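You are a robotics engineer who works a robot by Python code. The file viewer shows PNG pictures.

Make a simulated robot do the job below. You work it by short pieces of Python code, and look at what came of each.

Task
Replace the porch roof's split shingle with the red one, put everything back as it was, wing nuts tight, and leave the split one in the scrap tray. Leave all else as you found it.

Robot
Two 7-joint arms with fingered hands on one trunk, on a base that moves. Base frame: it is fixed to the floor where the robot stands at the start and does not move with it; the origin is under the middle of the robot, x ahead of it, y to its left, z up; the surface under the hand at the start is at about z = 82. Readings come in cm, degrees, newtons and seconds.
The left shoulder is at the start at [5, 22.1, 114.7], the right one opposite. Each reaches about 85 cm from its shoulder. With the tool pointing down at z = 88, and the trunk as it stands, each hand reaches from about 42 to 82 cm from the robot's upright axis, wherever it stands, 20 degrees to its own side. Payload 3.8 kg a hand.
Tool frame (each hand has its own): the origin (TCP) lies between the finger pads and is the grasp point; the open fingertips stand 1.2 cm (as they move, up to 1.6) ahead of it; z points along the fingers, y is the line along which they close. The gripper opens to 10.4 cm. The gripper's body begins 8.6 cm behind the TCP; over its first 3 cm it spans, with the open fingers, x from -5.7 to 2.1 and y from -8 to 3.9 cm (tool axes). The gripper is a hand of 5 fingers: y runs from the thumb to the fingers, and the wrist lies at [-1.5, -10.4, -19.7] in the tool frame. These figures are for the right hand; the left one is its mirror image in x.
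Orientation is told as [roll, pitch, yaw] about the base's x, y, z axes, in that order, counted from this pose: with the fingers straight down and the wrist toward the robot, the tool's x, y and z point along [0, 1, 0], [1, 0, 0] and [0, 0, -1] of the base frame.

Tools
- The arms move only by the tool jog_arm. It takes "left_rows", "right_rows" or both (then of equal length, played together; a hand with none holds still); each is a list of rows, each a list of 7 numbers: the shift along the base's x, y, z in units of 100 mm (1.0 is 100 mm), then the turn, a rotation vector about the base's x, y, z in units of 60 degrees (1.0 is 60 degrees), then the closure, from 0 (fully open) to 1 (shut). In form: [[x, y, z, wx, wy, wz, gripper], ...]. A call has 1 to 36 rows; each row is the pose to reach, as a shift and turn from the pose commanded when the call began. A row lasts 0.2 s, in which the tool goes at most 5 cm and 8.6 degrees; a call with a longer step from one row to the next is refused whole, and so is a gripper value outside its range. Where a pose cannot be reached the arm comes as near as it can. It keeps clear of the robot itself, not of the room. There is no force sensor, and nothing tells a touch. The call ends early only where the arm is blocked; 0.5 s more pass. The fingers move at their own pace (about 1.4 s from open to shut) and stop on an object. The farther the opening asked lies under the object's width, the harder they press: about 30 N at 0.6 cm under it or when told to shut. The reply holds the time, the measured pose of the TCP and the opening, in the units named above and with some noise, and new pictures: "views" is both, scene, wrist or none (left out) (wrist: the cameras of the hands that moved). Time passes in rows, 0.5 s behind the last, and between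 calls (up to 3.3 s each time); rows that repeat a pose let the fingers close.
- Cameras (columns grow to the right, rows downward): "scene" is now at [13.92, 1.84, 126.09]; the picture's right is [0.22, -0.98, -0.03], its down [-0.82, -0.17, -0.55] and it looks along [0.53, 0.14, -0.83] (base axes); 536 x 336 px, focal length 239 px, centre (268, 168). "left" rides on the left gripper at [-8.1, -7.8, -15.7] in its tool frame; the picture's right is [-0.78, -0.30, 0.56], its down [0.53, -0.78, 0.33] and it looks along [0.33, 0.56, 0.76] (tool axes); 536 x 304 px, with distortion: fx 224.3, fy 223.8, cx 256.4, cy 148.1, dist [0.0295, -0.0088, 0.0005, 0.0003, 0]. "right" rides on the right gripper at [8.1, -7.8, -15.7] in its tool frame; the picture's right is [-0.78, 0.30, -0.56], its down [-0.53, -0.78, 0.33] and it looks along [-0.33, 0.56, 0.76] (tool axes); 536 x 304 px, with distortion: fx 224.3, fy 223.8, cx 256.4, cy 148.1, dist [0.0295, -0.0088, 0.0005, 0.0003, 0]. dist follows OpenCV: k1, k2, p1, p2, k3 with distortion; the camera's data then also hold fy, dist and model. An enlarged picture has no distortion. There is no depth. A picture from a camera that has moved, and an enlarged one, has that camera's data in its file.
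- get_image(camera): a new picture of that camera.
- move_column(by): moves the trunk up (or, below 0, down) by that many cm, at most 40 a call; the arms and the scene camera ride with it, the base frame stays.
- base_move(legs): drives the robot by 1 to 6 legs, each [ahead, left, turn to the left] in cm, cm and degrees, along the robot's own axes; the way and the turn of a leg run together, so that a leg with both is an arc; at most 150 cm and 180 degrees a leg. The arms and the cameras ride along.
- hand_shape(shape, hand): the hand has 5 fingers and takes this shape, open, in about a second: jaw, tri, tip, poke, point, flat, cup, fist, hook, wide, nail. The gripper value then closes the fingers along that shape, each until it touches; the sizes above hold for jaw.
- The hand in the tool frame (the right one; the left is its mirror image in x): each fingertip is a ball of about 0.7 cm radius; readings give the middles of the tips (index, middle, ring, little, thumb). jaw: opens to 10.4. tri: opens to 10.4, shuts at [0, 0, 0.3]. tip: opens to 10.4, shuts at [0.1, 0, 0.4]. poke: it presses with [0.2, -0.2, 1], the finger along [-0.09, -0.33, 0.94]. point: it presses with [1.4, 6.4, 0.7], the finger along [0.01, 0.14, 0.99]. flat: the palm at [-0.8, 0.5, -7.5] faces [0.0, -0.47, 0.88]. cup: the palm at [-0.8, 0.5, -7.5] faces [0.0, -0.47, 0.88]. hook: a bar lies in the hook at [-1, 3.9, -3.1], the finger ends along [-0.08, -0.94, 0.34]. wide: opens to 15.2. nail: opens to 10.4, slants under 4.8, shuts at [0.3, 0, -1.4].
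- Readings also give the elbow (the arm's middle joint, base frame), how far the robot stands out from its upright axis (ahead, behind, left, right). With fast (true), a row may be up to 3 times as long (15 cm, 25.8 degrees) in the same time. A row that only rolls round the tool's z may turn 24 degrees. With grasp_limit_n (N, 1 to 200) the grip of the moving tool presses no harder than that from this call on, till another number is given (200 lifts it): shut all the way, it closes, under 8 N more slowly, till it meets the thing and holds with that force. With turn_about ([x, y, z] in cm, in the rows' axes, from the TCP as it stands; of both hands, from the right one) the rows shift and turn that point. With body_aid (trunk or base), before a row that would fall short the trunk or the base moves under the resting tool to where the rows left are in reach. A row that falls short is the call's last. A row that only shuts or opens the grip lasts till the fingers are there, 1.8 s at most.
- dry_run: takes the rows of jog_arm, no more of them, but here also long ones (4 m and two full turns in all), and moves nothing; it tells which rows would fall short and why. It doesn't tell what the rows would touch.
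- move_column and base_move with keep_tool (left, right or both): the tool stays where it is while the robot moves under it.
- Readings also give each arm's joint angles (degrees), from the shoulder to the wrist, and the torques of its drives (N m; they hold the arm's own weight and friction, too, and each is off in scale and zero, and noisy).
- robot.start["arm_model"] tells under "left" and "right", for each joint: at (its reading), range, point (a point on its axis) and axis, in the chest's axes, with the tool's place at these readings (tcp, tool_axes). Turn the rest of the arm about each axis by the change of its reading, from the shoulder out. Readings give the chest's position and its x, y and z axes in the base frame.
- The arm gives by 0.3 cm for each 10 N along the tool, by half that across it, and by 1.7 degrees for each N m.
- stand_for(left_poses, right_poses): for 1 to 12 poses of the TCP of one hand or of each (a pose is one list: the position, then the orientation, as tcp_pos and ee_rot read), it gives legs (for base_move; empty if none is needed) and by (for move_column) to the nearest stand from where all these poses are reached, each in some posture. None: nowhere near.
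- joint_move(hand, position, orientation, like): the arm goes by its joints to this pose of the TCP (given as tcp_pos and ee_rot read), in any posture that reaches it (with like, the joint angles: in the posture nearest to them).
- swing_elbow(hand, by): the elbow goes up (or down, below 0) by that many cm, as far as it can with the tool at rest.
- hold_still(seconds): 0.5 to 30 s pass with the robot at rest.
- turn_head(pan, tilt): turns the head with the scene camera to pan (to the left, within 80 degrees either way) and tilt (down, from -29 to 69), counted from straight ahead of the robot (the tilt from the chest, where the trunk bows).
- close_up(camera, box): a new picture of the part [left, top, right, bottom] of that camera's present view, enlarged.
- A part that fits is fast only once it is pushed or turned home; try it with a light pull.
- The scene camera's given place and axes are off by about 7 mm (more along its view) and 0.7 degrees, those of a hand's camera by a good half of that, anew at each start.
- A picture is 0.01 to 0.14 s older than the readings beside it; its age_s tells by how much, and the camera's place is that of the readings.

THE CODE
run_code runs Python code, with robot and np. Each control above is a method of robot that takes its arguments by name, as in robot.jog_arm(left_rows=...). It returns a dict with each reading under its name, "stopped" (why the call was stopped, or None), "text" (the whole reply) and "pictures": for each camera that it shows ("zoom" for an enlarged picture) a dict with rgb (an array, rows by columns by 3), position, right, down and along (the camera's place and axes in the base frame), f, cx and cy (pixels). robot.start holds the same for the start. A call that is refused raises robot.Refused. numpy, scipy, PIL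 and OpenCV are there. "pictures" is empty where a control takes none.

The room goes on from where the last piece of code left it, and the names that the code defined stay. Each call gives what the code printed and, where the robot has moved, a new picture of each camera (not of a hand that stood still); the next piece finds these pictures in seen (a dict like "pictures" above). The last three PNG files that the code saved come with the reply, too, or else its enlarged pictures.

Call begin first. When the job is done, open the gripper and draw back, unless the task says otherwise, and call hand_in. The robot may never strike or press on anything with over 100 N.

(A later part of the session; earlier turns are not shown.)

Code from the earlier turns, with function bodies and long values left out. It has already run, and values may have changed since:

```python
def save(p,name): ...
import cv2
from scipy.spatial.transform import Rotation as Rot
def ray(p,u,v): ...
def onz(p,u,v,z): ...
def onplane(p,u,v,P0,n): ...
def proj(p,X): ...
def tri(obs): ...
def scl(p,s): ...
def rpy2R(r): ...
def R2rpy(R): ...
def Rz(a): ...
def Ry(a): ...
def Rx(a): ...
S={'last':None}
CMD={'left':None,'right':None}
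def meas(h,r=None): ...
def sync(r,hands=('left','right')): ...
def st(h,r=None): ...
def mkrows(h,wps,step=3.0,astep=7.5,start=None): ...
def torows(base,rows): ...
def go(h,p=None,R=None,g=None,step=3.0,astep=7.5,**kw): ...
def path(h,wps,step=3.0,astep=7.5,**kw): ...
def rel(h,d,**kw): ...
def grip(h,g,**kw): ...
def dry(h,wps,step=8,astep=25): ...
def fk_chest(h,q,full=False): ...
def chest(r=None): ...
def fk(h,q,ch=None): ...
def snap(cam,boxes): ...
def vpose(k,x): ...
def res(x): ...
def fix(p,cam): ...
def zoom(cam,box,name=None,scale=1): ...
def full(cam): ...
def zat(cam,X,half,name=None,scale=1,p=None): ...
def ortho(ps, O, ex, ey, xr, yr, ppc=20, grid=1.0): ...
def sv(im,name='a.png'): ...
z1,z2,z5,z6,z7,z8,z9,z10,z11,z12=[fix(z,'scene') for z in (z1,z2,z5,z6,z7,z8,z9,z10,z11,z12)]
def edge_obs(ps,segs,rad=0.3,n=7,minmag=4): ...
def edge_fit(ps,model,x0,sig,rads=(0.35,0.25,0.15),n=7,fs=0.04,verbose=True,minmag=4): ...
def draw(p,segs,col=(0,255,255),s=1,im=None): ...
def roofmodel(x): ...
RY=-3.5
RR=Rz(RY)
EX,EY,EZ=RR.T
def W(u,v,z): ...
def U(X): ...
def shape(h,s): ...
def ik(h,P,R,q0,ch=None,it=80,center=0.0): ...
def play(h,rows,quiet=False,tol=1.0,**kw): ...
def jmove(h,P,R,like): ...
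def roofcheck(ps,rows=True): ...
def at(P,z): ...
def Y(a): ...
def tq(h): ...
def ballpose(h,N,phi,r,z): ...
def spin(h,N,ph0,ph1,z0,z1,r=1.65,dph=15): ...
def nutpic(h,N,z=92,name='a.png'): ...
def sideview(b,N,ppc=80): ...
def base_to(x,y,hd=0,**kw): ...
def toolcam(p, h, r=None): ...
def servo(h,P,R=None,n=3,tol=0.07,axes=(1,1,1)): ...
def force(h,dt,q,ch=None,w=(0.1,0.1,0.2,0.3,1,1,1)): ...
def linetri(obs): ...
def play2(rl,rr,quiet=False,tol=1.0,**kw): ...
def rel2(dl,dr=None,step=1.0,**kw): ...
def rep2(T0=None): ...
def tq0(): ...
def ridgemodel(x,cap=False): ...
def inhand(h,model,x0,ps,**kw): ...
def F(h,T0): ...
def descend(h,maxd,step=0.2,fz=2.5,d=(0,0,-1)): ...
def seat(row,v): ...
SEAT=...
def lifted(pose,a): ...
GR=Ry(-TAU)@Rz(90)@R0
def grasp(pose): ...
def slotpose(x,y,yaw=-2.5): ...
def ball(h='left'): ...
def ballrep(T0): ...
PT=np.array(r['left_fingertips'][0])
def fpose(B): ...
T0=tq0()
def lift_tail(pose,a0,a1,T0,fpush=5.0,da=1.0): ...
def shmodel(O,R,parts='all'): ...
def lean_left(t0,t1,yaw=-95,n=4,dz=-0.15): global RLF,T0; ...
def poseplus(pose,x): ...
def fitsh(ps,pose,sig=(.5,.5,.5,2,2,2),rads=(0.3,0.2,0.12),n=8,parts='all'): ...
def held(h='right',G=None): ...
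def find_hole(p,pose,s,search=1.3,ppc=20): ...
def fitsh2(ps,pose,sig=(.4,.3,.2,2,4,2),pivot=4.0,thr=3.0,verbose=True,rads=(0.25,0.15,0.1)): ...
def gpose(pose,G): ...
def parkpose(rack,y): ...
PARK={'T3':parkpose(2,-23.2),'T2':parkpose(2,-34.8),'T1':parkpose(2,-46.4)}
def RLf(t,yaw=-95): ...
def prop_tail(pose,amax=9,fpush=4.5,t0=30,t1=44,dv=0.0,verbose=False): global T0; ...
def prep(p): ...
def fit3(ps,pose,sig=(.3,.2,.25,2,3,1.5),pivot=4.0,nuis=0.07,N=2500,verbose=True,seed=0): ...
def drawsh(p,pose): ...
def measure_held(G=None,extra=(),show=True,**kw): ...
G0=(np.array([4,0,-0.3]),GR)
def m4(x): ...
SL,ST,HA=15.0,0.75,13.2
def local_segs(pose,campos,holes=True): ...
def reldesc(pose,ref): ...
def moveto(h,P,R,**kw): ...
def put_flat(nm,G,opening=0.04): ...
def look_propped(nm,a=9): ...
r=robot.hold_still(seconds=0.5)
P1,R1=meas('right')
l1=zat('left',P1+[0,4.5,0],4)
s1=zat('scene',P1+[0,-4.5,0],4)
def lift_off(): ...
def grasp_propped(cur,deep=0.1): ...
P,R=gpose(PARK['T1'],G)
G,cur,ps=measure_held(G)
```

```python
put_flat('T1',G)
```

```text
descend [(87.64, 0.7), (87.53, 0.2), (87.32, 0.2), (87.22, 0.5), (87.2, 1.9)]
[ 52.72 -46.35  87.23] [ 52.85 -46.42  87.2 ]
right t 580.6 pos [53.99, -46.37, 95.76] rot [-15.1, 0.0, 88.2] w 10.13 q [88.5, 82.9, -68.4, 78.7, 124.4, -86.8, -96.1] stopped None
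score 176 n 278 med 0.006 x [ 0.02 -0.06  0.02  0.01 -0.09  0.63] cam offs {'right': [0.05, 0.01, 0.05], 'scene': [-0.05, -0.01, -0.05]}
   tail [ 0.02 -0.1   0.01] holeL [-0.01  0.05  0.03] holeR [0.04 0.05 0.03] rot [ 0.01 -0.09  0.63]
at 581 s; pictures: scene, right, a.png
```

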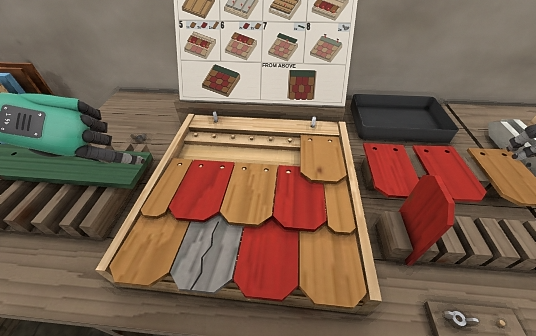

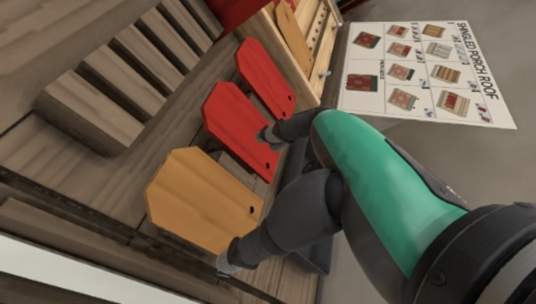

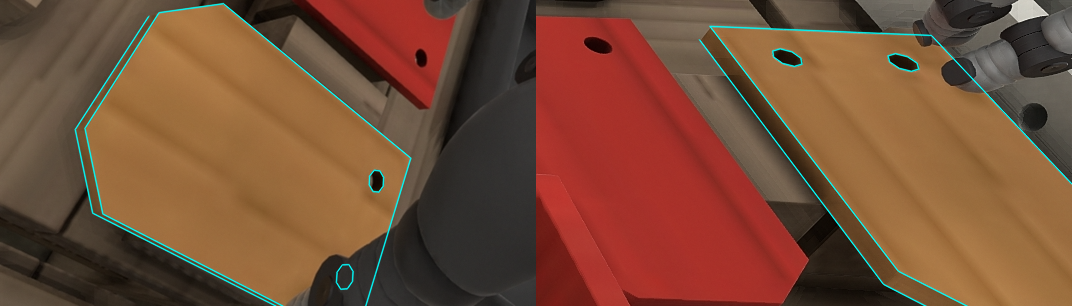

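```python
go('right',(54,-40,106),None,quiet=True); go('left',CMD['left'][0]+[0,0,8],None,quiet=True)
base_to(-7,0)
r=robot.turn_head(pan=-20,tilt=30); S['last']=r
red0=slotpose(43.45,-22.2); c=red0[0]+red0[1]@np.array([6,0,0])
ps=[zat('scene',c,12),z11,z5]
red=fit3(ps,red0,sig=(.2,.2,.15,1,1,.5),pivot=12); reldesc(red,red0); print(red[0])
sv(np.hstack([drawsh(ps[0],red),cv2.resize(drawsh(ps[1],red),(536,336))]))
P,R=grasp(red); print(P,R2rpy(R))
rng=np.random.default_rng(0); sols=[]
for i in range(40):
    q,e=ik('right',P,R,[rng.uniform(0,130),rng.uniform(20,120),rng.uniform(-130,40),100,rng.uniform(60,160),-50,rng.uniform(-60,40)])
    if e<0.1 and q[5]<0: sols.append((fk('right',q)[2][3],q))
for el,q in sorted(sols,key=lambda s:s[0][2])[::4]: print(el,q.round(0))
```

```text
base [-7.17, -0.11, 0.2] None 
score 185 n 302 med 0.037 x [-0.09  0.05  0.24 -1.7  -0.16  0.49] cam offs {'scene': [0.0, -0.01, 0.0]}
   tail [-0.04 -0.21  0.09] holeL [ 0.04 -0.18  0.1 ] holeR [ 0.05 -0.31  0.07] rot [-1.7  -0.16  0.49]
[ 43.38 -22.78  97.94]
[ 43.41 -22.69  94.  ] [79.83 -0.49 -0.79]
[  6.21 -27.82  82.67] [ 19.   8.  29. 107.  82. -85.  24.]
[  8.65 -23.92  82.84] [ 24.   0.  35. 107.  74. -94.  22.]
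[  2.7  -34.94  84.45] [ 12.  24.  20. 107.  95. -70.  24.]
[ 14.92 -16.18  86.45] [  40.  -16.   52.  107.   55. -112.   13.]
[  0.26 -43.31  90.36] [  5.  46.  10. 107. 115. -50.  18.]
[  0.15 -47.2   95.43] [  2.  59.   4. 107. 132. -40.   8.]
[  1.49 -50.28 102.66] [  4.  76.  -8. 107. 163. -32. -13.]
[  1.49 -50.28 102.66] [  4.  76.  -8. 107. 163. -32. -13.]
[  1.49 -50.28 102.66] [  4.  76.  -8. 107. 163. -32. -13.]
[  1.49 -50.28 102.66] [  4.  76.  -9. 107. 163. -32. -13.]
at 586 s; pictures: scene, right, left, a.png
```

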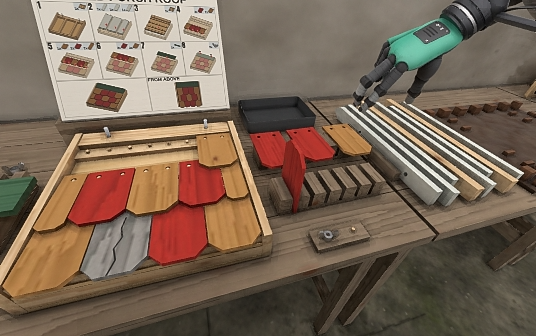

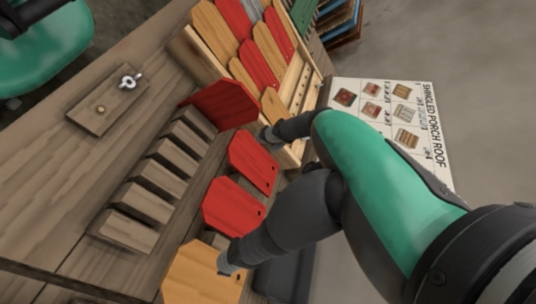

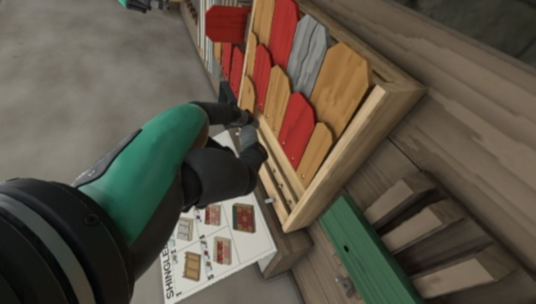

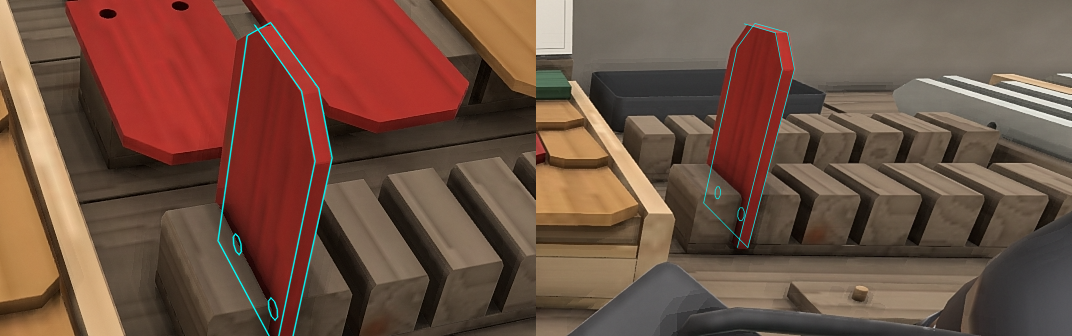

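```python
red=(red0[0]+[0,-0.12,0.1],red0[1]); P,R=grasp(red)
go('right',(44,-34,110),None,quiet=True)
go('right',(43.4,-29,108),R); print(S['last']['right_elbow'])
go('right',P+[0,-5,5],R,step=1.5); print(S['last']['right_elbow'])
c=red[0]+red[1]@np.array([5,0,0]); ps=[zat('right',c,12)]
red=fit3(ps,red,sig=(.05,.15,.15,.5,1,.5),pivot=12); reldesc(red,red0)
sv(drawsh(ps[0],red))
```

```text
right t 592.5 pos [43.71, -29.04, 108.0] rot [80.4, 0.3, -2.6] w 10.13 q [0.5, 69.5, 23.3, 106.1, 136.0, -48.4, 25.1] stopped None
[0.61, -49.91, 101.19]
right t 594.4 pos [43.66, -27.48, 99.07] rot [80.4, 0.3, -2.6] w 10.13 q [-0.8, 61.5, 15.4, 105.6, 133.3, -46.2, 15.0] stopped None
[-0.2, -48.15, 96.71]
score 48 n 63 med 0.027 x [ 0.02 -0.09  0.1   0.1   0.62  0.89] cam offs {'right': [-0.0, -0.0, -0.0]}
   tail [-0.26 -0.36  0.08] holeL [-0.06 -0.22  0.13] holeR [-0.06 -0.21  0.06] rot [0.1  0.62 0.89]
at 594 s; pictures: scene, right, a.png
```

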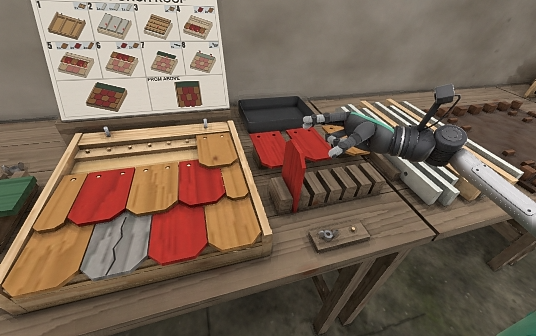

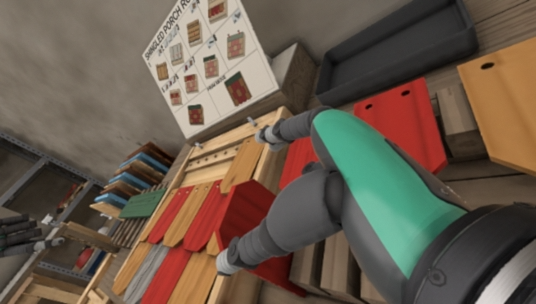

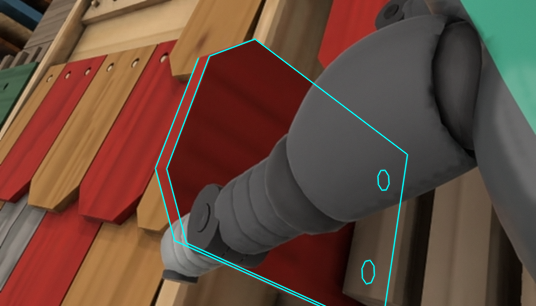

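```python
P,R=grasp(red); P=P-0.15*red[1][:,2]
moveto('right',P+[0,-3.5,0],R,step=1,quiet=True); grip('right',0.0,quiet=True); moveto('right',P+[0,-1.8,0],R,step=0.6,quiet=True); T1=tq0()
for d in (-1.0,-0.4,0): moveto('right',P+[0,d,0],R,step=0.5,quiet=True); print(meas('right')[0],F('right',T1))
print(P)
grip('right',1.0,grasp_limit_n=16,quiet=True); r=robot.hold_still(seconds=1.0); S['last']=r; tq('right'); print(r['right_grip_width'],F('right',T1))
G,cur,ps=measure_held(G0); s1=zat('scene',P+[0,-8,-2],14,'b.png')
```

```text
[ 43.15 -23.6   94.03] [-0.15 -0.2  -0.16]
[ 43.34 -23.    93.98] [-1.29 -1.09  0.21]
[ 43.17 -22.57  94.1 ] [-1.18 -0.78  0.09]
[ 43.23 -22.62  94.  ]
   tq [9.03, 8.48, 5.07, 3.1, 0.47, 0.36, -0.05] tips [[0.84, 5.0, 0.6], [-0.86, 4.83, 0.37], [-2.35, -0.7, -6.25], [-3.63, -0.81, -6.84], [0.1, -5.02, 0.39]]
9.25 [-0.53 -0.21 -0.35]
score 129 n 187 med 0.013 x [ 0.18  0.01 -0.28  0.21 -2.5  -0.61] cam offs {'right': [-0.01, -0.0, -0.0], 'scene': [0.01, 0.01, 0.0]}
grip point [ 3.82 -0.01 -0.02] rot dev [-0.21  2.5   0.61]
at 603 s; pictures: scene, right, a.png, b.png
```

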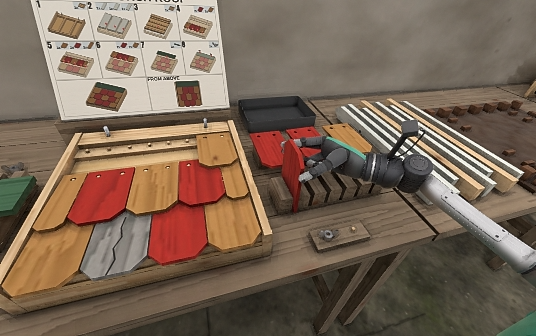

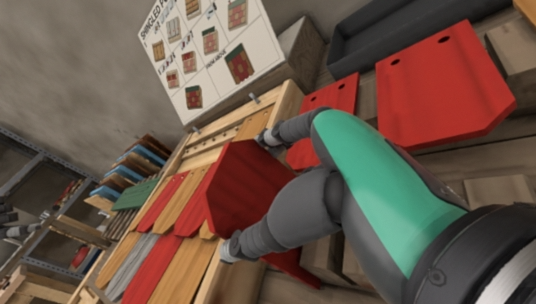

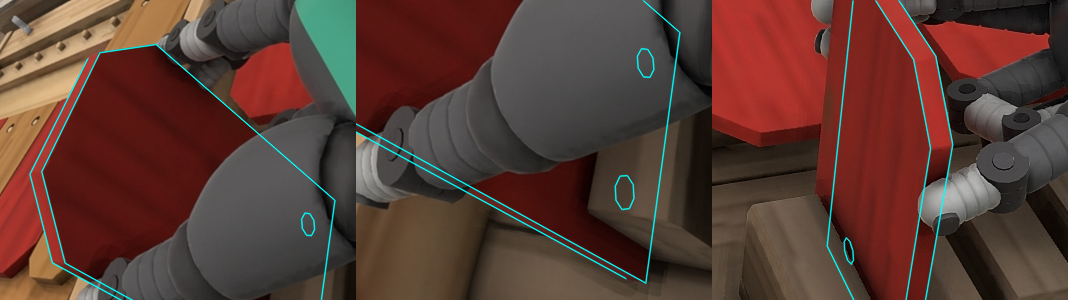

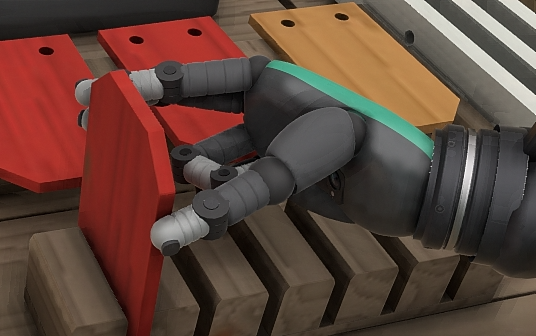

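```python
T1=tq0()
for dz in (0.5,1,1.5,2):
    rel('right',(0,0,dz),step=0.4,quiet=True); print(meas('right')[0],F('right',T1))
rel('right',(0,0,10),step=1.5,quiet=True)
SEAT['B4']=seat(2,-13.5); O,Rs=SEAT['B4']; PARK['RED']=(O+Rs@np.array([-5.7,0,ST]),Rs)
P,R=gpose(PARK['RED'],G)
go('right',(38,-16,106),R,astep=5); print(S['last']['right_elbow'])
r=robot.turn_head(pan=-5,tilt=40); S['last']=r
go('right',P+[0,0,4],R,step=1.5)
G,cur,ps=measure_held(G); reldesc(cur,PARK['RED'])
```

```text
[ 43.2  -22.6   94.54] [-0.1  -0.22 -0.2 ]
[ 43.17 -22.72  95.58] [1.24 1.67 0.05]
[ 43.2  -22.58  96.96] [ 0.67  1.92 -0.03]
[ 43.13 -22.68  99.01] [0.77 1.86 0.04]
right t 614.0 pos [38.24, -16.12, 106.01] rot [-2.9, 0.2, 87.3] w 9.06 q [76.4, 48.5, -32.1, 106.5, 104.1, -99.4, -31.6] stopped None
[19.34, -42.58, 104.25]
right t 618.0 pos [28.88, -7.33, 94.47] rot [-2.8, 0.1, 87.1] w 9.02 q [58.9, 52.3, -38.9, 133.7, 90.9, -81.5, -18.1] stopped None
score 107 n 207 med 0.011 x [ 0.01 -0.15 -0.14 -0.21  4.74 -0.1 ] cam offs {'right': [-0.0, -0.04, 0.01], 'scene': [0.0, 0.04, -0.01]}
grip point [3.81 0.19 0.1 ] rot dev [-0.03 -2.24  0.7 ]
   tail [ 0.3  -0.27  4.28] holeL [ 0.09 -0.3   3.08] holeR [ 0.08 -0.3   3.1 ] rot [-0.16  5.24 -0.12]
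at 618 s; pictures: scene, right, a.png
```

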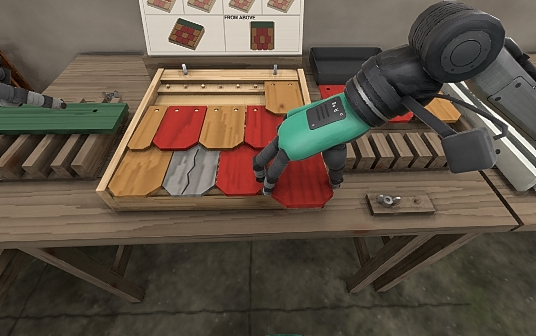

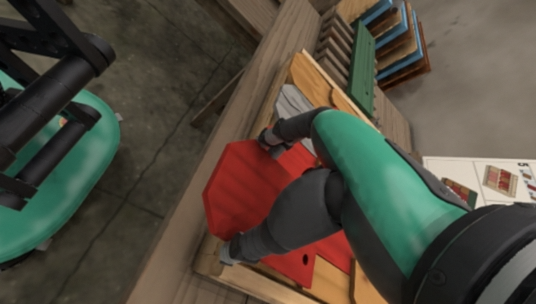

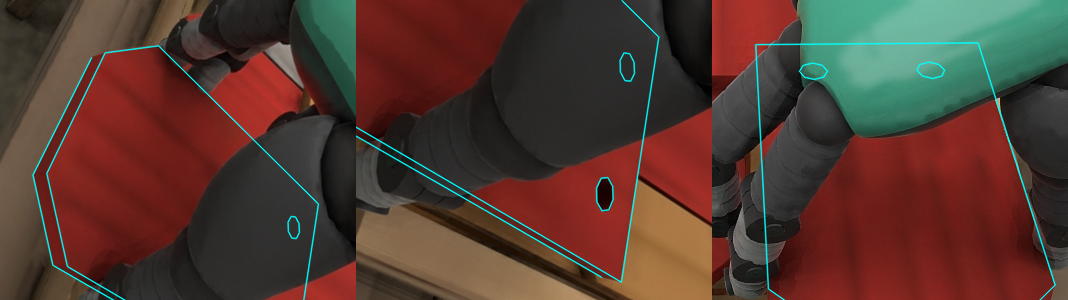

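```python
O,Rs=SEAT['B4']; PARK['RED']=(O+Rs@np.array([-5.0,0,ST]),Rs)
put_flat('RED',G,opening=0.04)
```

```text
descend [(91.08, 0.4), (90.91, 0.8), (90.89, 0.4), (90.54, 1.0), (90.56, 0.9), (90.52, 2.6)]
[29.33 -7.04 90.47] [29.34 -7.04 90.52]
right t 627.2 pos [30.3, -7.1, 98.86] rot [-8.2, -0.2, 87.2] w 9.72 q [65.3, 49.5, -36.7, 133.0, 91.5, -84.9, -16.5] stopped None
score 163 n 253 med 0.008 x [-0.01  0.09  0.09  0.1   0.11  0.11] cam offs {'right': [0.04, 0.0, 0.04], 'scene': [-0.04, -0.0, -0.04]}
   tail [-0.01  0.08  0.1 ] holeL [-0.01  0.11  0.08] holeR [-0.01  0.11  0.07] rot [0.1  0.11 0.11]
at 627 s; pictures: scene, right, a.png
```

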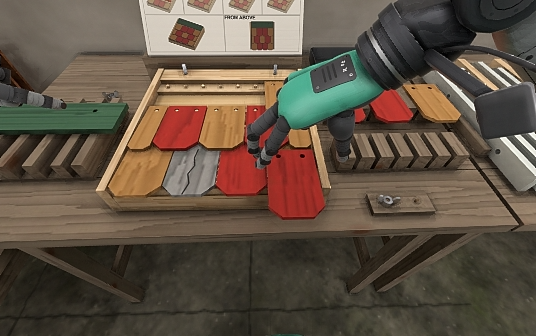

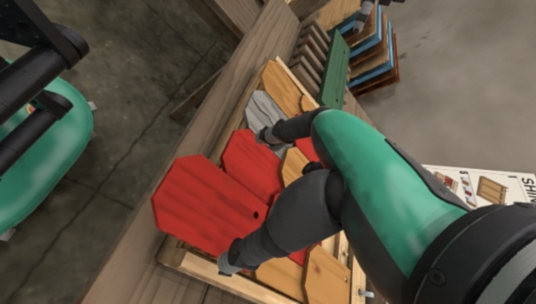

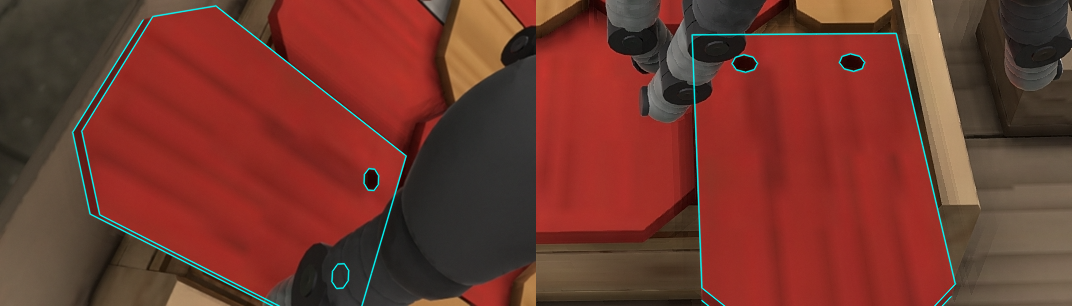

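```python
go('right',(40,-22,106),None,quiet=True)
r=robot.turn_head(pan=5,tilt=33); S['last']=r
p=full('scene'); SEATM={}
for nm in ('M2','M3'):
    c=SEAT[nm][0]+[7,0,0]; cur=fit3([zat('scene',c,9,p=p),zat('right',c,10)],SEAT[nm],sig=(.15,.1,.08,.1,.1,.3),pivot=7); reldesc(cur,SEAT[nm]); SEATM[nm]=cur
nm='M3'; prop_tail(SEAT[nm],8.0,fpush=3.5,t0=42,t1=42); print(S['last']['left_elbow'])
P,R=grasp(lifted(SEAT[nm],8.0)); path('right',[(P+2.5*EX+[0,0,13],R),(P+2.5*EX+[0,0,8],R)],step=2.5); ballrep(T0)
cur=look_propped(nm,8.0)
```

```text
score 215 n 267 med 0.012 x [ 0.16  0.01 -0.06 -0.01 -0.01  0.15] cam offs {'right': [-0.02, -0.0, -0.0], 'scene': [0.02, 0.0, -0.0]}
   tail [ 0.15 -0.01 -0.07] holeL [ 0.14  0.03 -0.07] holeR [ 0.16  0.03 -0.07] rot [-0.01 -0.01  0.15]
score 170 n 242 med 0.008 x [ 0.18 -0.02 -0.05 -0.02 -0.02 -0.01] cam offs {'right': [-0.01, -0.0, -0.0], 'scene': [0.01, 0.0, -0.0]}
   tail [ 0.17 -0.02 -0.07] holeL [ 0.17 -0.02 -0.06] holeR [ 0.17 -0.02 -0.06] rot [-0.02 -0.02 -0.01]
descend [(91.29, 2.4)]
   ball [-29.81  -0.06  90.  ] F [-2.25  1.14  2.4 ] [-1.37, 6.17, 0.0]
   ball [-28.56  -0.25  89.93] F [-1.83  0.03  1.43] [-1.41, 6.28, 0.02]
1.0   ball [-28.46  -0.08  90.26] F [-0.24 -0.57  0.67] [-1.31, 6.13, -0.03]
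3.0   ball [-28.22  -0.15  90.88] F [-0.35 -0.2   0.88] [-1.31, 6.13, -0.03]
5.0   ball [-27.96   0.05  91.32] F [-0.01 -0.51  0.25] [-1.31, 6.13, -0.03]
7.0   ball [-27.91  -0.1   91.81] F [-0.14  0.    0.36] [-1.31, 6.13, -0.03]
[12.53, 45.11, 98.52]
right t 648.6 pos [48.78, 5.08, 98.83] rot [2.4, 0.3, 86.5] w 9.72 q [85.9, 11.4, -51.0, 69.9, 85.4, -88.2, -33.8] stopped None
   ball [-27.68   0.01  92.26] F [-0.64  0.07  0.56] [-1.31, 6.13, -0.03]
score 151 n 233 med 0.024 x [ 0.21 -0.02 -0.19  0.07 -5.01  0.33] cam offs {'right': [0.01, -0.0, 0.01], 'scene': [-0.01, 0.0, -0.02]}
   tail [ 0.37 -0.1   0.62] holeL [ 0.25 -0.03 -0.06] holeR [ 0.27 -0.03 -0.07] rot [0.09 2.99 0.33]
at 649 s; pictures: scene, right, left, a.png
```

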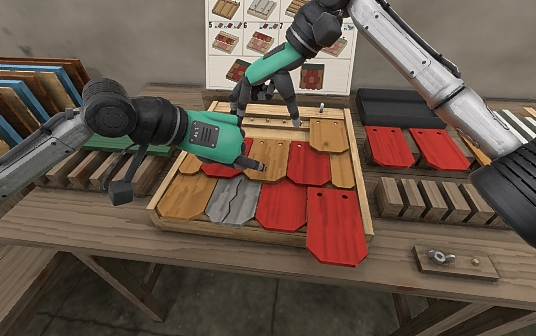

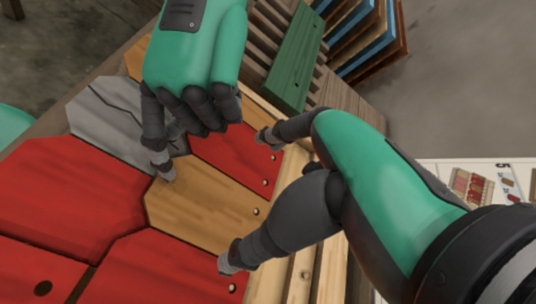

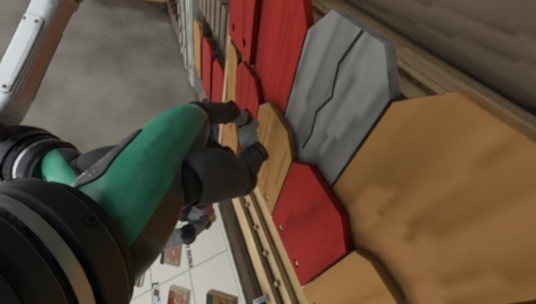

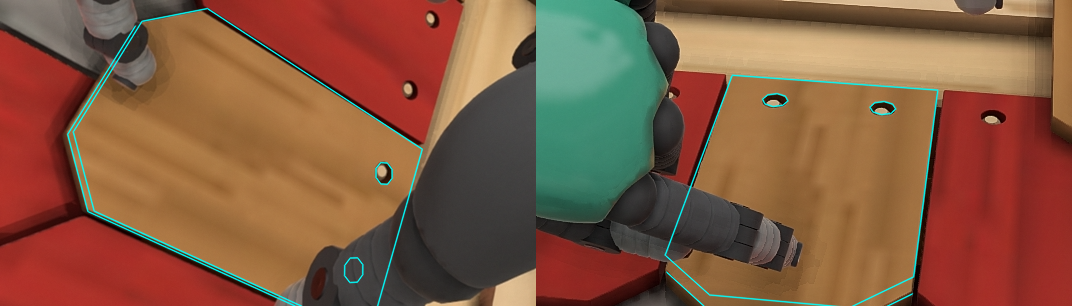

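```python
rel('right',3*EX+[0,0,5],quiet=True)
def prop_tail(pose,amax=8,fpush=4.0,t0=42,dv=0.0,floor=True,zc=-0.05):
    global T0
    O=pose[0]+dv*EY; R=RLf(t0); fp=lambda B,R=R:np.array(B)-R@PT
    path('left',[(at(CMD['left'][0],max(CMD['left'][0][2],95)),None),(fp(O-2.5*EX+[0,0,4]),R),(fp(O-1.3*EX+[0,0,1.2]),R)],step=2,quiet=True)
    rel('left',O-1.15*EX+[0,0,0.7]-ball(),quiet=True); rel('left',0.05*EX+[0,0,-0.25],quiet=True); T0=tq0()
    for i in range(12):
        rel('left',(0,0,-0.12),quiet=True); fz=F('left',T0)[2]; z=ball()[2]
        if (fz>1.8 and z<O[2]+0.12) or fz>5 or z<O[2]+zc-(0.15 if floor else 0): break
    ballrep(T0)
    for i in range(11):
        rel('left',0.11*EX,quiet=True)
        if (F('left',T0)@RR)[0]<-fpush and U(ball())[0]>U(O)[0]-0.85: break
    ballrep(T0)
    if (F('left',T0)@RR)[0]>-2.5: raise RuntimeError('no push')
    n=int(np.ceil(amax))
    for i in range(n):
        a,b=amax*i/n,amax*(i+1)/n; d=lifted(pose,b)[0]-lifted(pose,a)[0]
        f=F('left',T0)@RR; d=d+EX*np.clip((fpush+f[0])*0.02,-0.08,0.05)+EY*np.clip(f[1]*0.02,-0.05,0.05)
        rel('left',d,step=0.2,quiet=True)
        if i%2==1: print(round(b,1),end=''); ballrep(T0)
nm='M3'; prop_tail(SEATM[nm],8.0,fpush=3.8)
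P,R=grasp(lifted(SEAT[nm],8.0)); path('right',[(P+2.5*EX+[0,0,8],R)],step=2.5); ballrep(T0)
cur=look_propped(nm,8.0)
```

```text
ball [-29.29  -0.27  89.54] F [-0.63  0.97  4.87] [-1.28, 6.35, 0.06]
   ball [-29.09  -0.32  89.47] F [-5.57 -0.56  2.92] [-1.58, 6.3, -0.12]
2.0   ball [-28.86  -0.39  89.87] F [-5.21 -0.75 -0.86] [-1.39, 6.36, -0.05]
4.0   ball [-28.7   -0.39  90.3 ] F [-4.92 -0.93 -1.39] [-1.26, 6.4, -0.02]
6.0   ball [-28.78  -0.34  91.02] F [-4.49 -1.44 -0.83] [-1.31, 6.21, -0.08]
8.0   ball [-28.51  -0.26  91.24] F [-4.98 -1.26 -0.11] [-1.36, 6.21, 0.04]
right t 667.2 pos [48.79, 4.97, 98.68] rot [2.3, 0.3, 86.7] w 9.72 q [86.6, 12.1, -52.1, 70.3, 86.4, -87.5, -33.5] stopped None
   ball [-28.5   -0.25  91.28] F [-6.3  -0.62  0.78] [-1.36, 6.21, 0.04]
score 174 n 248 med 0.008 x [ 0.21 -0.07 -0.03  0.08 -0.82  0.35] cam offs {'right': [0.04, -0.0, 0.04], 'scene': [-0.04, 0.0, -0.04]}
   tail [ 0.56 -0.16  1.79] holeL [ 0.23 -0.07  0.17] holeR [ 0.26 -0.07  0.16] rot [0.1  7.18 0.34]
at 667 s; pictures: scene, left, a.png
```

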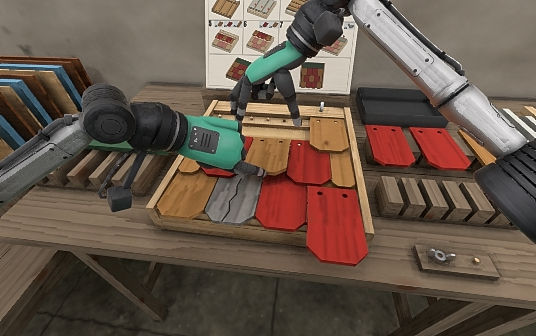

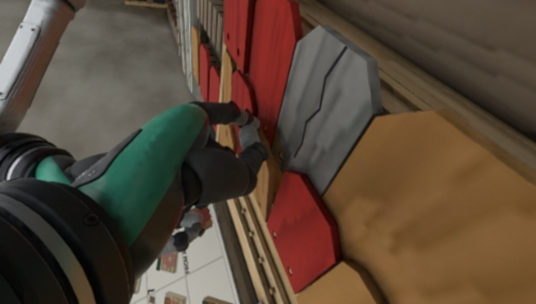

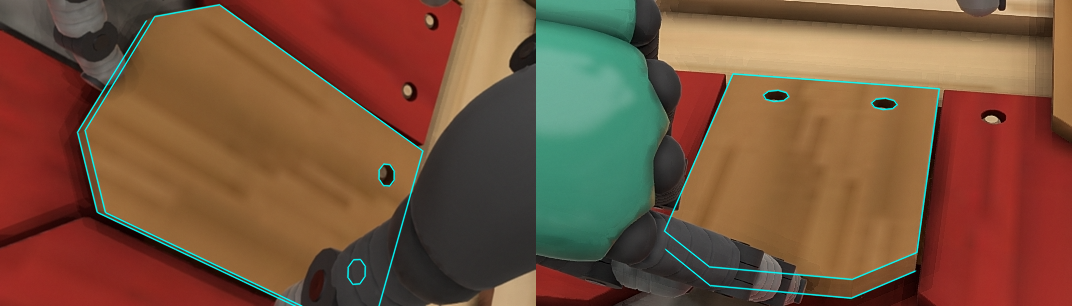

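```python
def lift_off():
    rel('left',-1.0*EX,step=0.3,quiet=True); rel('left',-3*EX+5*EY+[0,0,4],step=1.5,quiet=True)
    T1=tq0(); rel('right',-0.05*EX,quiet=True)
    for i in range(3):
        go('right',CMD['right'][0]+[0,0,0.3],Rz(RY)@Ry(-0.8)@Rz(-RY)@CMD['right'][1],step=0.15,quiet=True); f=F('right',T1)@RR; print(f,end=' ')
        if f[2]<-4: raise RuntimeError('stuck')
    rel('right',(0,0,4),step=1,quiet=True)
def raise_more(cur,a):
    new=lifted(cur,a); rel('left',new[0]-cur[0],step=0.15,quiet=True); ballrep(T0); return new
cur=raise_more(cur,0.8)
grasp_propped(cur,deep=0.1)
G,cur,ps=measure_held(G0,show=False)
PARK['M3']=parkpose(1,-24.0); PARK['M2']=parkpose(1,-38.0)
P,R=gpose(PARK['M3'],G)
path('right',[(at(CMD['right'][0],97),None),(at(P,97),R),(P+[0,0,3],None)],step=2); print(S['last']['right_elbow'])
G,cur,ps=measure_held(G); reldesc(cur,PARK['M3'])
```

```text
ball [-28.53  -0.42  91.7 ] F [-5.91 -0.49  0.41] [-1.38, 6.3, -0.01]
at [-23.89  -0.29  90.57] want [-24.02  -0.13  90.5 ] [-0.28  0.09  0.11]
   tq [19.77, -1.07, 4.61, 2.81, 0.53, 0.38, 0.03] tips [[0.83, 5.12, 0.53], [-0.82, 4.92, 0.36], [-2.36, -0.64, -6.41], [-3.56, -0.67, -6.94], [0.04, -4.99, 0.43]]
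8.96
[ 0.32 -0.   -0.05] [-0.1   0.11 -0.43] [ 0.48  0.74 -0.98] score 145 n 257 med 0.007 x [-0.12  0.01 -0.1  -0.58  1.27  0.88] cam offs {'right': [0.03, -0.02, 0.05], 'scene': [-0.03, 0.02, -0.05]}
grip point [ 4.1   0.   -0.26] rot dev [ 0.58 -1.27 -0.88]
right t 687.7 pos [38.38, -24.02, 90.37] rot [-11.0, -0.4, 86.7] w 8.95 q [42.4, 73.9, -26.7, 116.1, 105.0, -71.2, -58.8] stopped None
[6.62, -49.75, 104.32]
score 146 n 267 med 0.008 x [-0.32 -0.    0.04  0.08  0.51 -0.25] cam offs {'right': [0.02, -0.03, 0.05], 'scene': [-0.02, 0.03, -0.05]}
grip point [ 4.4   0.04 -0.35] rot dev [ 0.51 -1.78 -0.62]
   tail [ 0.14 -0.06  2.98] holeL [ 0.13 -0.1   2.79] holeR [ 0.12 -0.1   2.8 ] rot [-0.11  0.78 -0.18]
at 688 s; pictures: scene, right, left, a.png
```

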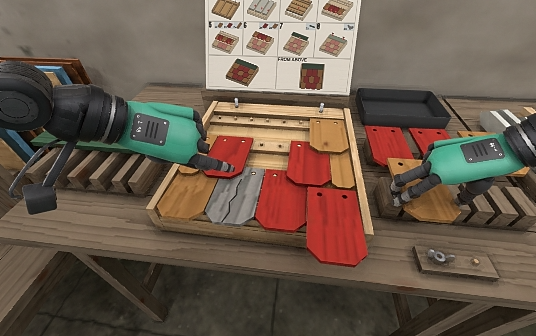

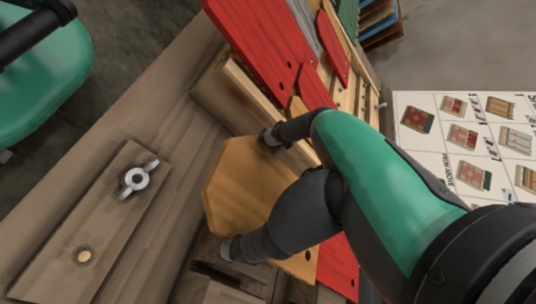

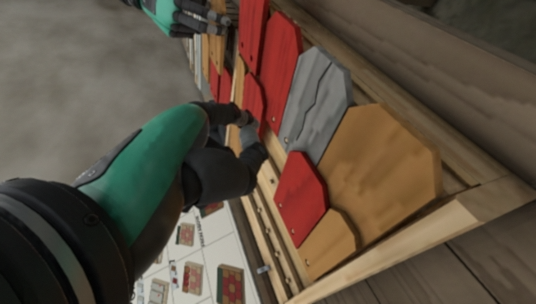

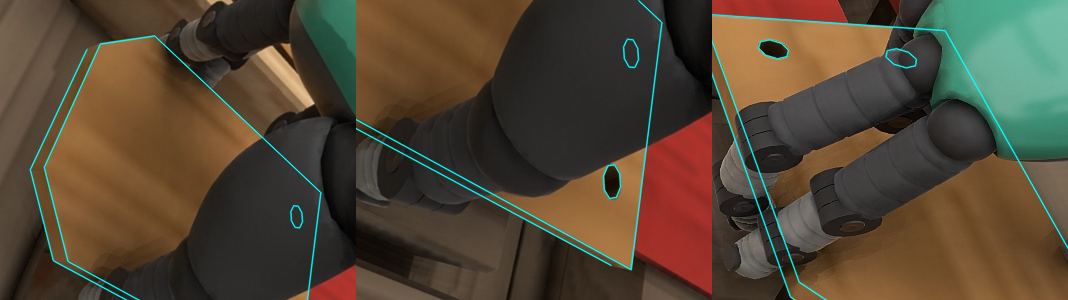

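```python
for p in ps[:2]: print(toolcam(p,'right')['position'])
rr=robot.get_image(camera='right'); print({k:rr[k] for k in rr if 'right_tcp' in k or 'right_ee' in k}, meas('right')[0], toolcam(fix(rr['pictures']['right'],'right'),'right')['position'])
PARK['M3']=(PARK['M3'][0]-[0.2,0,0],PARK['M3'][1])
put_flat('M3',G)
```

```text
[  8.47  -7.77 -15.98]
[  8.47  -7.77 -15.98]
{} [ 38.38 -24.02  90.37] [  8.47  -7.77 -15.98]
descend [(88.19, 1.1), (87.92, -0.5), (87.82, 0.6), (87.63, 0.5), (87.39, 0.5), (87.3, 1.9)]
[ 38.03 -23.91  87.4 ] [ 37.99 -23.96  87.3 ]
right t 696.6 pos [39.05, -23.87, 95.86] rot [-11.9, -0.5, 86.8] w 9.75 q [51.7, 71.1, -26.1, 114.3, 106.4, -78.6, -54.9] stopped None
score 186 n 278 med 0.009 x [ 0.28 -0.28 -0.1   0.08 -0.2   0.17] cam offs {'right': [-0.03, -0.06, -0.0], 'scene': [0.03, 0.06, -0.0]}
   tail [ 0.29 -0.28 -0.11] holeL [ 0.28 -0.24 -0.06] holeR [ 0.3  -0.24 -0.07] rot [ 0.08 -0.2   0.17]
at 697 s; pictures: scene, right, a.png
```

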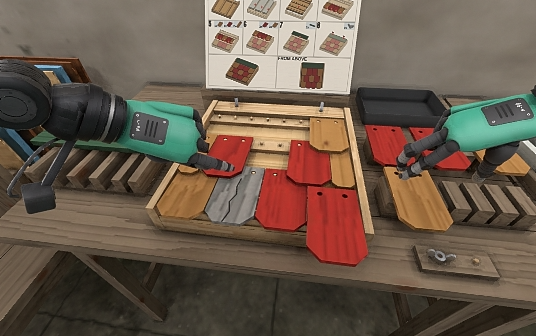

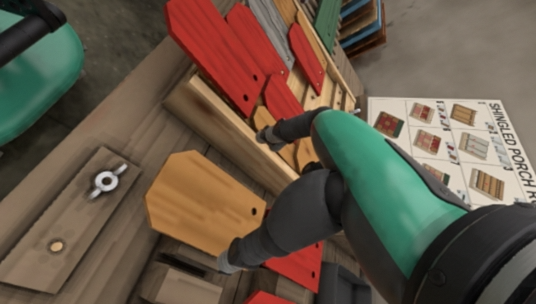

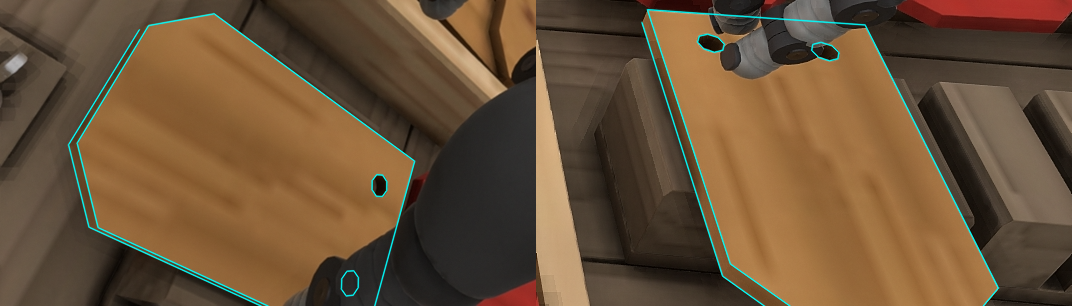

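```python
go('right',(44,-20,102),grasp(lifted(SEAT['M2'],8))[1],quiet=True)
D=[]
for i in range(24):
    r=rel('right',(0.25,0.25,0.0) if i<12 else (0,0,-0.25),quiet=True,views='wrist'); p=fix(r['pictures']['right'],'right'); P,R=meas('right')
    Rc=np.stack([p['right'],p['down'],p['along']],1)
    D.append(dict(cmd=CMD['right'][0].copy(),P=P,R=R,c=p['position'],Rc=Rc,fk=fk('right',r['right_joint angles'])[0]))
RCT=Rot.from_matrix([d['R'].T@d['Rc'] for d in D]).mean().as_matrix(); PCT=np.mean([d['R'].T@(d['c']-d['P']) for d in D],0); print(PCT)
for k,f in dict(read=lambda d:d['P'],cam=lambda d:d['c']-d['Rc']@RCT.T@PCT,fk=lambda d:d['fk']).items():
    e=np.array([f(d)-d['cmd'] for d in D]); print(k,e[2:12].mean(0),e[2:12].std(0),e[14:].mean(0),e[14:].std(0))
print(np.std([np.degrees(Rot.from_matrix(d['R']@CMD['right'][1].T).as_rotvec()) for d in D],0),np.std([np.degrees(Rot.from_matrix(d['Rc']@RCT.T@CMD['right'][1].T).as_rotvec()) for d in D],0))
```

```text
[  8.25  -7.79 -15.84]
read [ 0.23 -0.06 -0.05] [0.06 0.04 0.04] [ 0.23 -0.01 -0.02] [0.05 0.07 0.05]
cam [ 0.25 -0.05 -0.04] [0.06 0.06 0.05] [ 0.24 -0.05 -0.03] [0.05 0.04 0.06]
fk [ 0.22 -0.07 -0.  ] [0.02 0.04 0.04] [ 0.21 -0.08  0.02] [0.03 0.04 0.04]
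[0.08 0.02 0.08] [0.06 0.05 0.04]
at 712 s; pictures: scene, right
```

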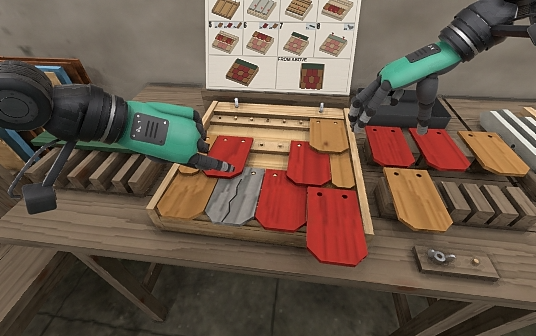

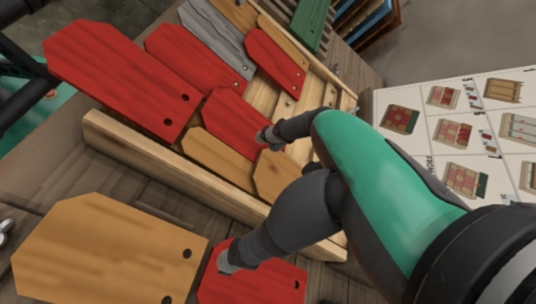

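```python
def tcp_from_cam(p):
    Rc=np.stack([p['right'],p['down'],p['along']],1); R=Rc@RCT.T; return np.array(p['position'])-R@PCT,R
def measure_held(G=None,extra=(),show=True,**kw):
    cur=held(G=G); c=cur[0]+cur[1]@np.array([7,0,0])
    ps=[zoom('right',[170,120,400,250]),zoom('right',[195,195,375,297]),zat('scene',c,9)]+[zat(k,c,10) for k in extra]
    cur=fit3(ps,cur,**kw); P,R=tcp_from_cam(ps[0]); G=(cur[1].T@(P-cur[0]-S['offs']['right']),cur[1].T@R)
    print('grip point',G[0],'rot dev',np.degrees(Rot.from_matrix(G[1]@GR.T).as_rotvec()))
    if show: sv(np.hstack([drawsh(p,cur)[:300,a:a+356] for p,a in zip(ps[:3],(40,80,90))]))
    return G,cur,ps
go('right',(48,-18,105),None,quiet=True)
nm='M2'; prop_tail(SEATM[nm],8.6,fpush=3.8); print(S['last']['left_elbow'])
P,R=grasp(lifted(SEAT[nm],8.0)); path('right',[(P+2.5*EX+[0,0,13],R),(P+2.5*EX+[0,0,8],R)],step=2.5); ballrep(T0)
cur=look_propped(nm,8.0)
```

```text
ball [-29.41   8.79  89.37] F [0.9  0.39 3.7 ] [-1.32, 6.28, -0.01]
   ball [-28.85   8.69  89.6 ] F [-3.97 -1.04  3.22] [-1.43, 6.29, -0.1]
1.9   ball [-28.8   8.7  89.5] F [-4.53 -1.32 -0.54] [-1.55, 6.32, 0.04]
3.8   ball [-28.88   8.84  90.25] F [-4.33 -1.01 -1.38] [-1.39, 6.21, -0.02]
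5.7   ball [-28.72   8.73  90.81] F [-5.    0.15 -0.19] [-1.38, 6.28, 0.0]
7.6   ball [-28.42   8.57  91.01] F [-5.12  0.44  0.29] [-1.33, 6.44, 0.11]
[6.89, 49.37, 102.17]
right t 734.1 pos [49.38, 14.02, 98.59] rot [2.1, 0.2, 86.4] w 9.76 q [95.3, -0.6, -63.0, 54.0, 91.5, -78.7, -34.1] stopped None
   ball [-28.5    8.71  91.38] F [-4.55 -1.37 -0.09] [-1.46, 6.28, 0.05]
score 148 n 279 med 0.015 x [ 0.16 -0.13 -0.01 -0.24 -0.46  0.09] cam offs {'right': [0.01, -0.09, -0.0], 'scene': [-0.01, 0.09, 0.0]}
   tail [ 0.53 -0.15  1.9 ] holeL [ 0.19 -0.13  0.19] holeR [ 0.2  -0.13  0.2 ] rot [-0.24  7.54  0.11]
at 734 s; pictures: scene, right, left, a.png
```

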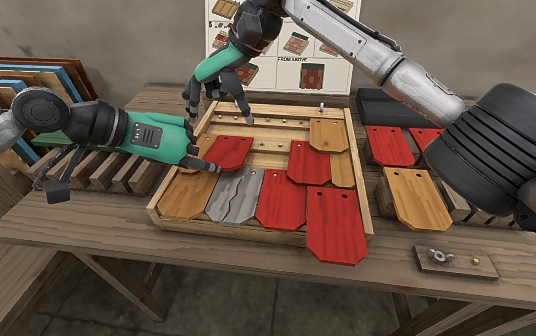

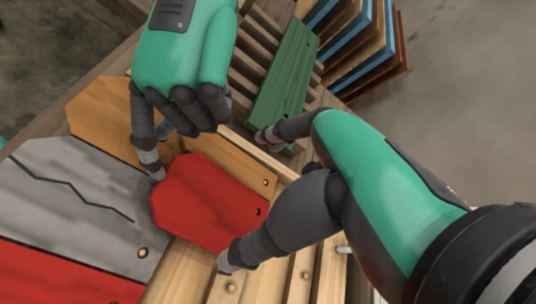

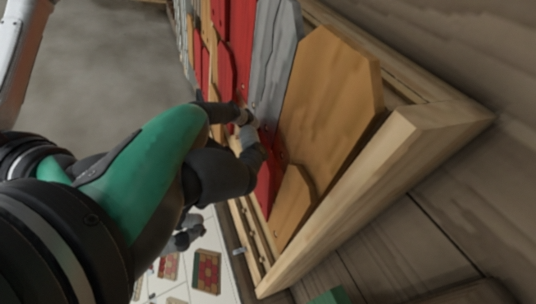

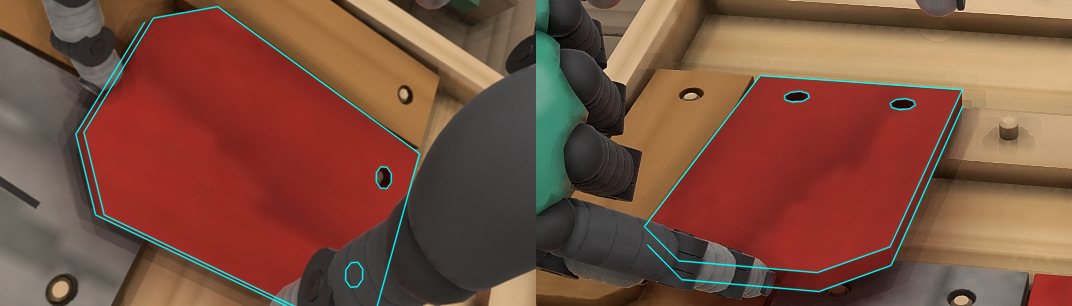

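```python
cur=raise_more(cur,0.5)
grasp_propped(cur,deep=0.1)
G,cur,ps=measure_held(G0,show=False)
P,R=gpose(PARK['M2'],G)
path('right',[(at(CMD['right'][0],97),None),(at(P,97),R),(P+[0,0,3],None)],step=2); print(S['last']['right_elbow'])
G,cur,ps=measure_held(G); reldesc(cur,PARK['M2'])
```

```text
ball [-28.49   8.75  91.59] F [-4.62 -1.38 -0.16] [-1.46, 6.28, 0.05]
at [-24.12   8.79  90.62] want [-24.06   8.86  90.53] [-0.15 -0.55  0.34]
   tq [21.49, -1.92, 5.08, 2.09, 0.33, 0.6, 0.07] tips [[0.88, 5.23, 0.5], [-0.84, 4.98, 0.43], [-2.48, -0.64, -6.32], [-3.62, -0.56, -6.9], [0.03, -4.75, 0.38]]
8.88
[ 0.67 -0.01  0.3 ] [ 0.62 -0.14  0.02] [ 0.01  0.19 -0.01] score 170 n 256 med 0.01 x [ 0.13  0.16 -0.14 -0.48  0.15  0.25] cam offs {'right': [0.01, -0.03, 0.01], 'scene': [-0.01, 0.03, -0.02]}
grip point [ 3.97 -0.14 -0.21] rot dev [ 0.66 -0.18 -0.11]
right t 756.0 pos [37.5, -38.21, 90.4] rot [-10.1, -0.6, 87.2] w 8.82 q [55.8, 91.2, -46.3, 100.3, 126.7, -73.2, -86.8] stopped None
[2.21, -51.28, 110.89]
score 152 n 267 med 0.009 x [-0.08  0.11  0.07  0.13  0.22 -0.06] cam offs {'right': [0.02, -0.0, 0.03], 'scene': [-0.02, 0.0, -0.03]}
grip point [ 3.99 -0.11 -0.26] rot dev [ 0.51 -0.46 -0.16]
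   tail [ 0.25 -0.    2.95] holeL [ 0.25 -0.06  2.89] holeR [ 0.23 -0.06  2.88] rot [ 0.07  0.3  -0.25]
at 756 s; pictures: scene, right, left, a.png
```

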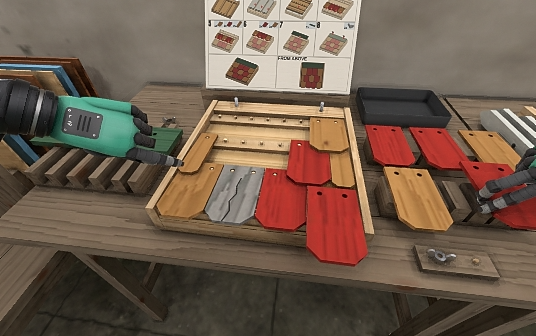

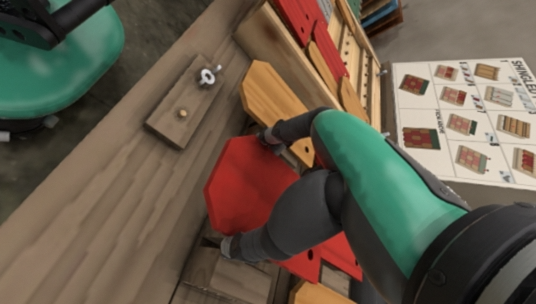

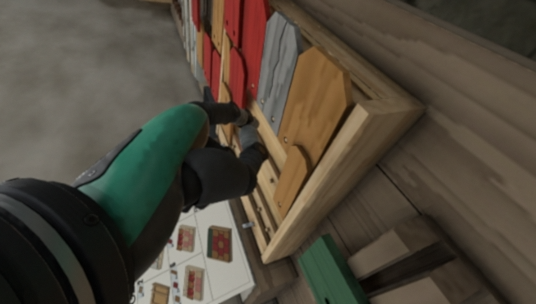

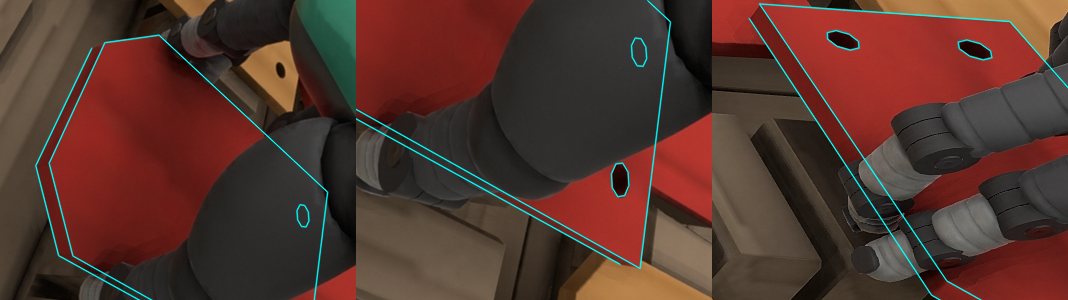

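```python
put_flat('M2',G)
go('right',(42,-24,105),None,quiet=True); go('left',at(CMD['left'][0],102),None,quiet=True)
base_to(-16,0)
r=robot.turn_head(pan=7,tilt=28); S['last']=r
go('right',(44,-8,105),None,quiet=True)
nm='B2'; c=SEAT[nm][0]+[7,0,0]; ps=[zat('scene',c,9),zat('right',c,10)]; cur=fit3(ps,SEAT[nm],sig=(.15,.1,.08,.1,.1,.3),pivot=7); reldesc(cur,SEAT[nm]); SEATM[nm]=cur
sv(np.hstack([drawsh(p,cur)[:306] for p in ps]),'b.png')
```

```text
descend [(87.82, -0.2), (87.85, -1.5), (87.71, -0.1), (87.7, 0.1), (87.47, 0.8), (87.3, 2.4)]
[ 37.2  -38.04  87.49] [ 37.28 -38.01  87.3 ]
right t 769.1 pos [38.38, -37.91, 95.71] rot [-10.4, -0.5, 87.1] w 9.69 q [59.7, 88.3, -40.3, 98.4, 124.8, -81.0, -80.9] stopped None
score 177 n 275 med 0.007 x [ 0.24 -0.16 -0.09 -0.02 -0.17  1.69] cam offs {'right': [0.03, -0.01, 0.03], 'scene': [-0.03, 0.01, -0.04]}
   tail [ 0.25 -0.28 -0.1 ] holeL [ 0.17  0.11 -0.06] holeR [ 0.3   0.11 -0.06] rot [-0.02 -0.17  1.69]
base [-16.81, 0.07, 0.4] None 
score 185 n 261 med 0.011 x [ 0.16 -0.03 -0.04 -0.07  0.08  0.07] cam offs {'right': [-0.01, -0.0, -0.01], 'scene': [0.01, 0.0, 0.0]}
   tail [ 0.16 -0.04 -0.04] holeL [ 0.15 -0.02 -0.06] holeR [ 0.16 -0.02 -0.06] rot [-0.07  0.08  0.07]
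at 776 s; pictures: scene, right, left, a.png, b.png
```

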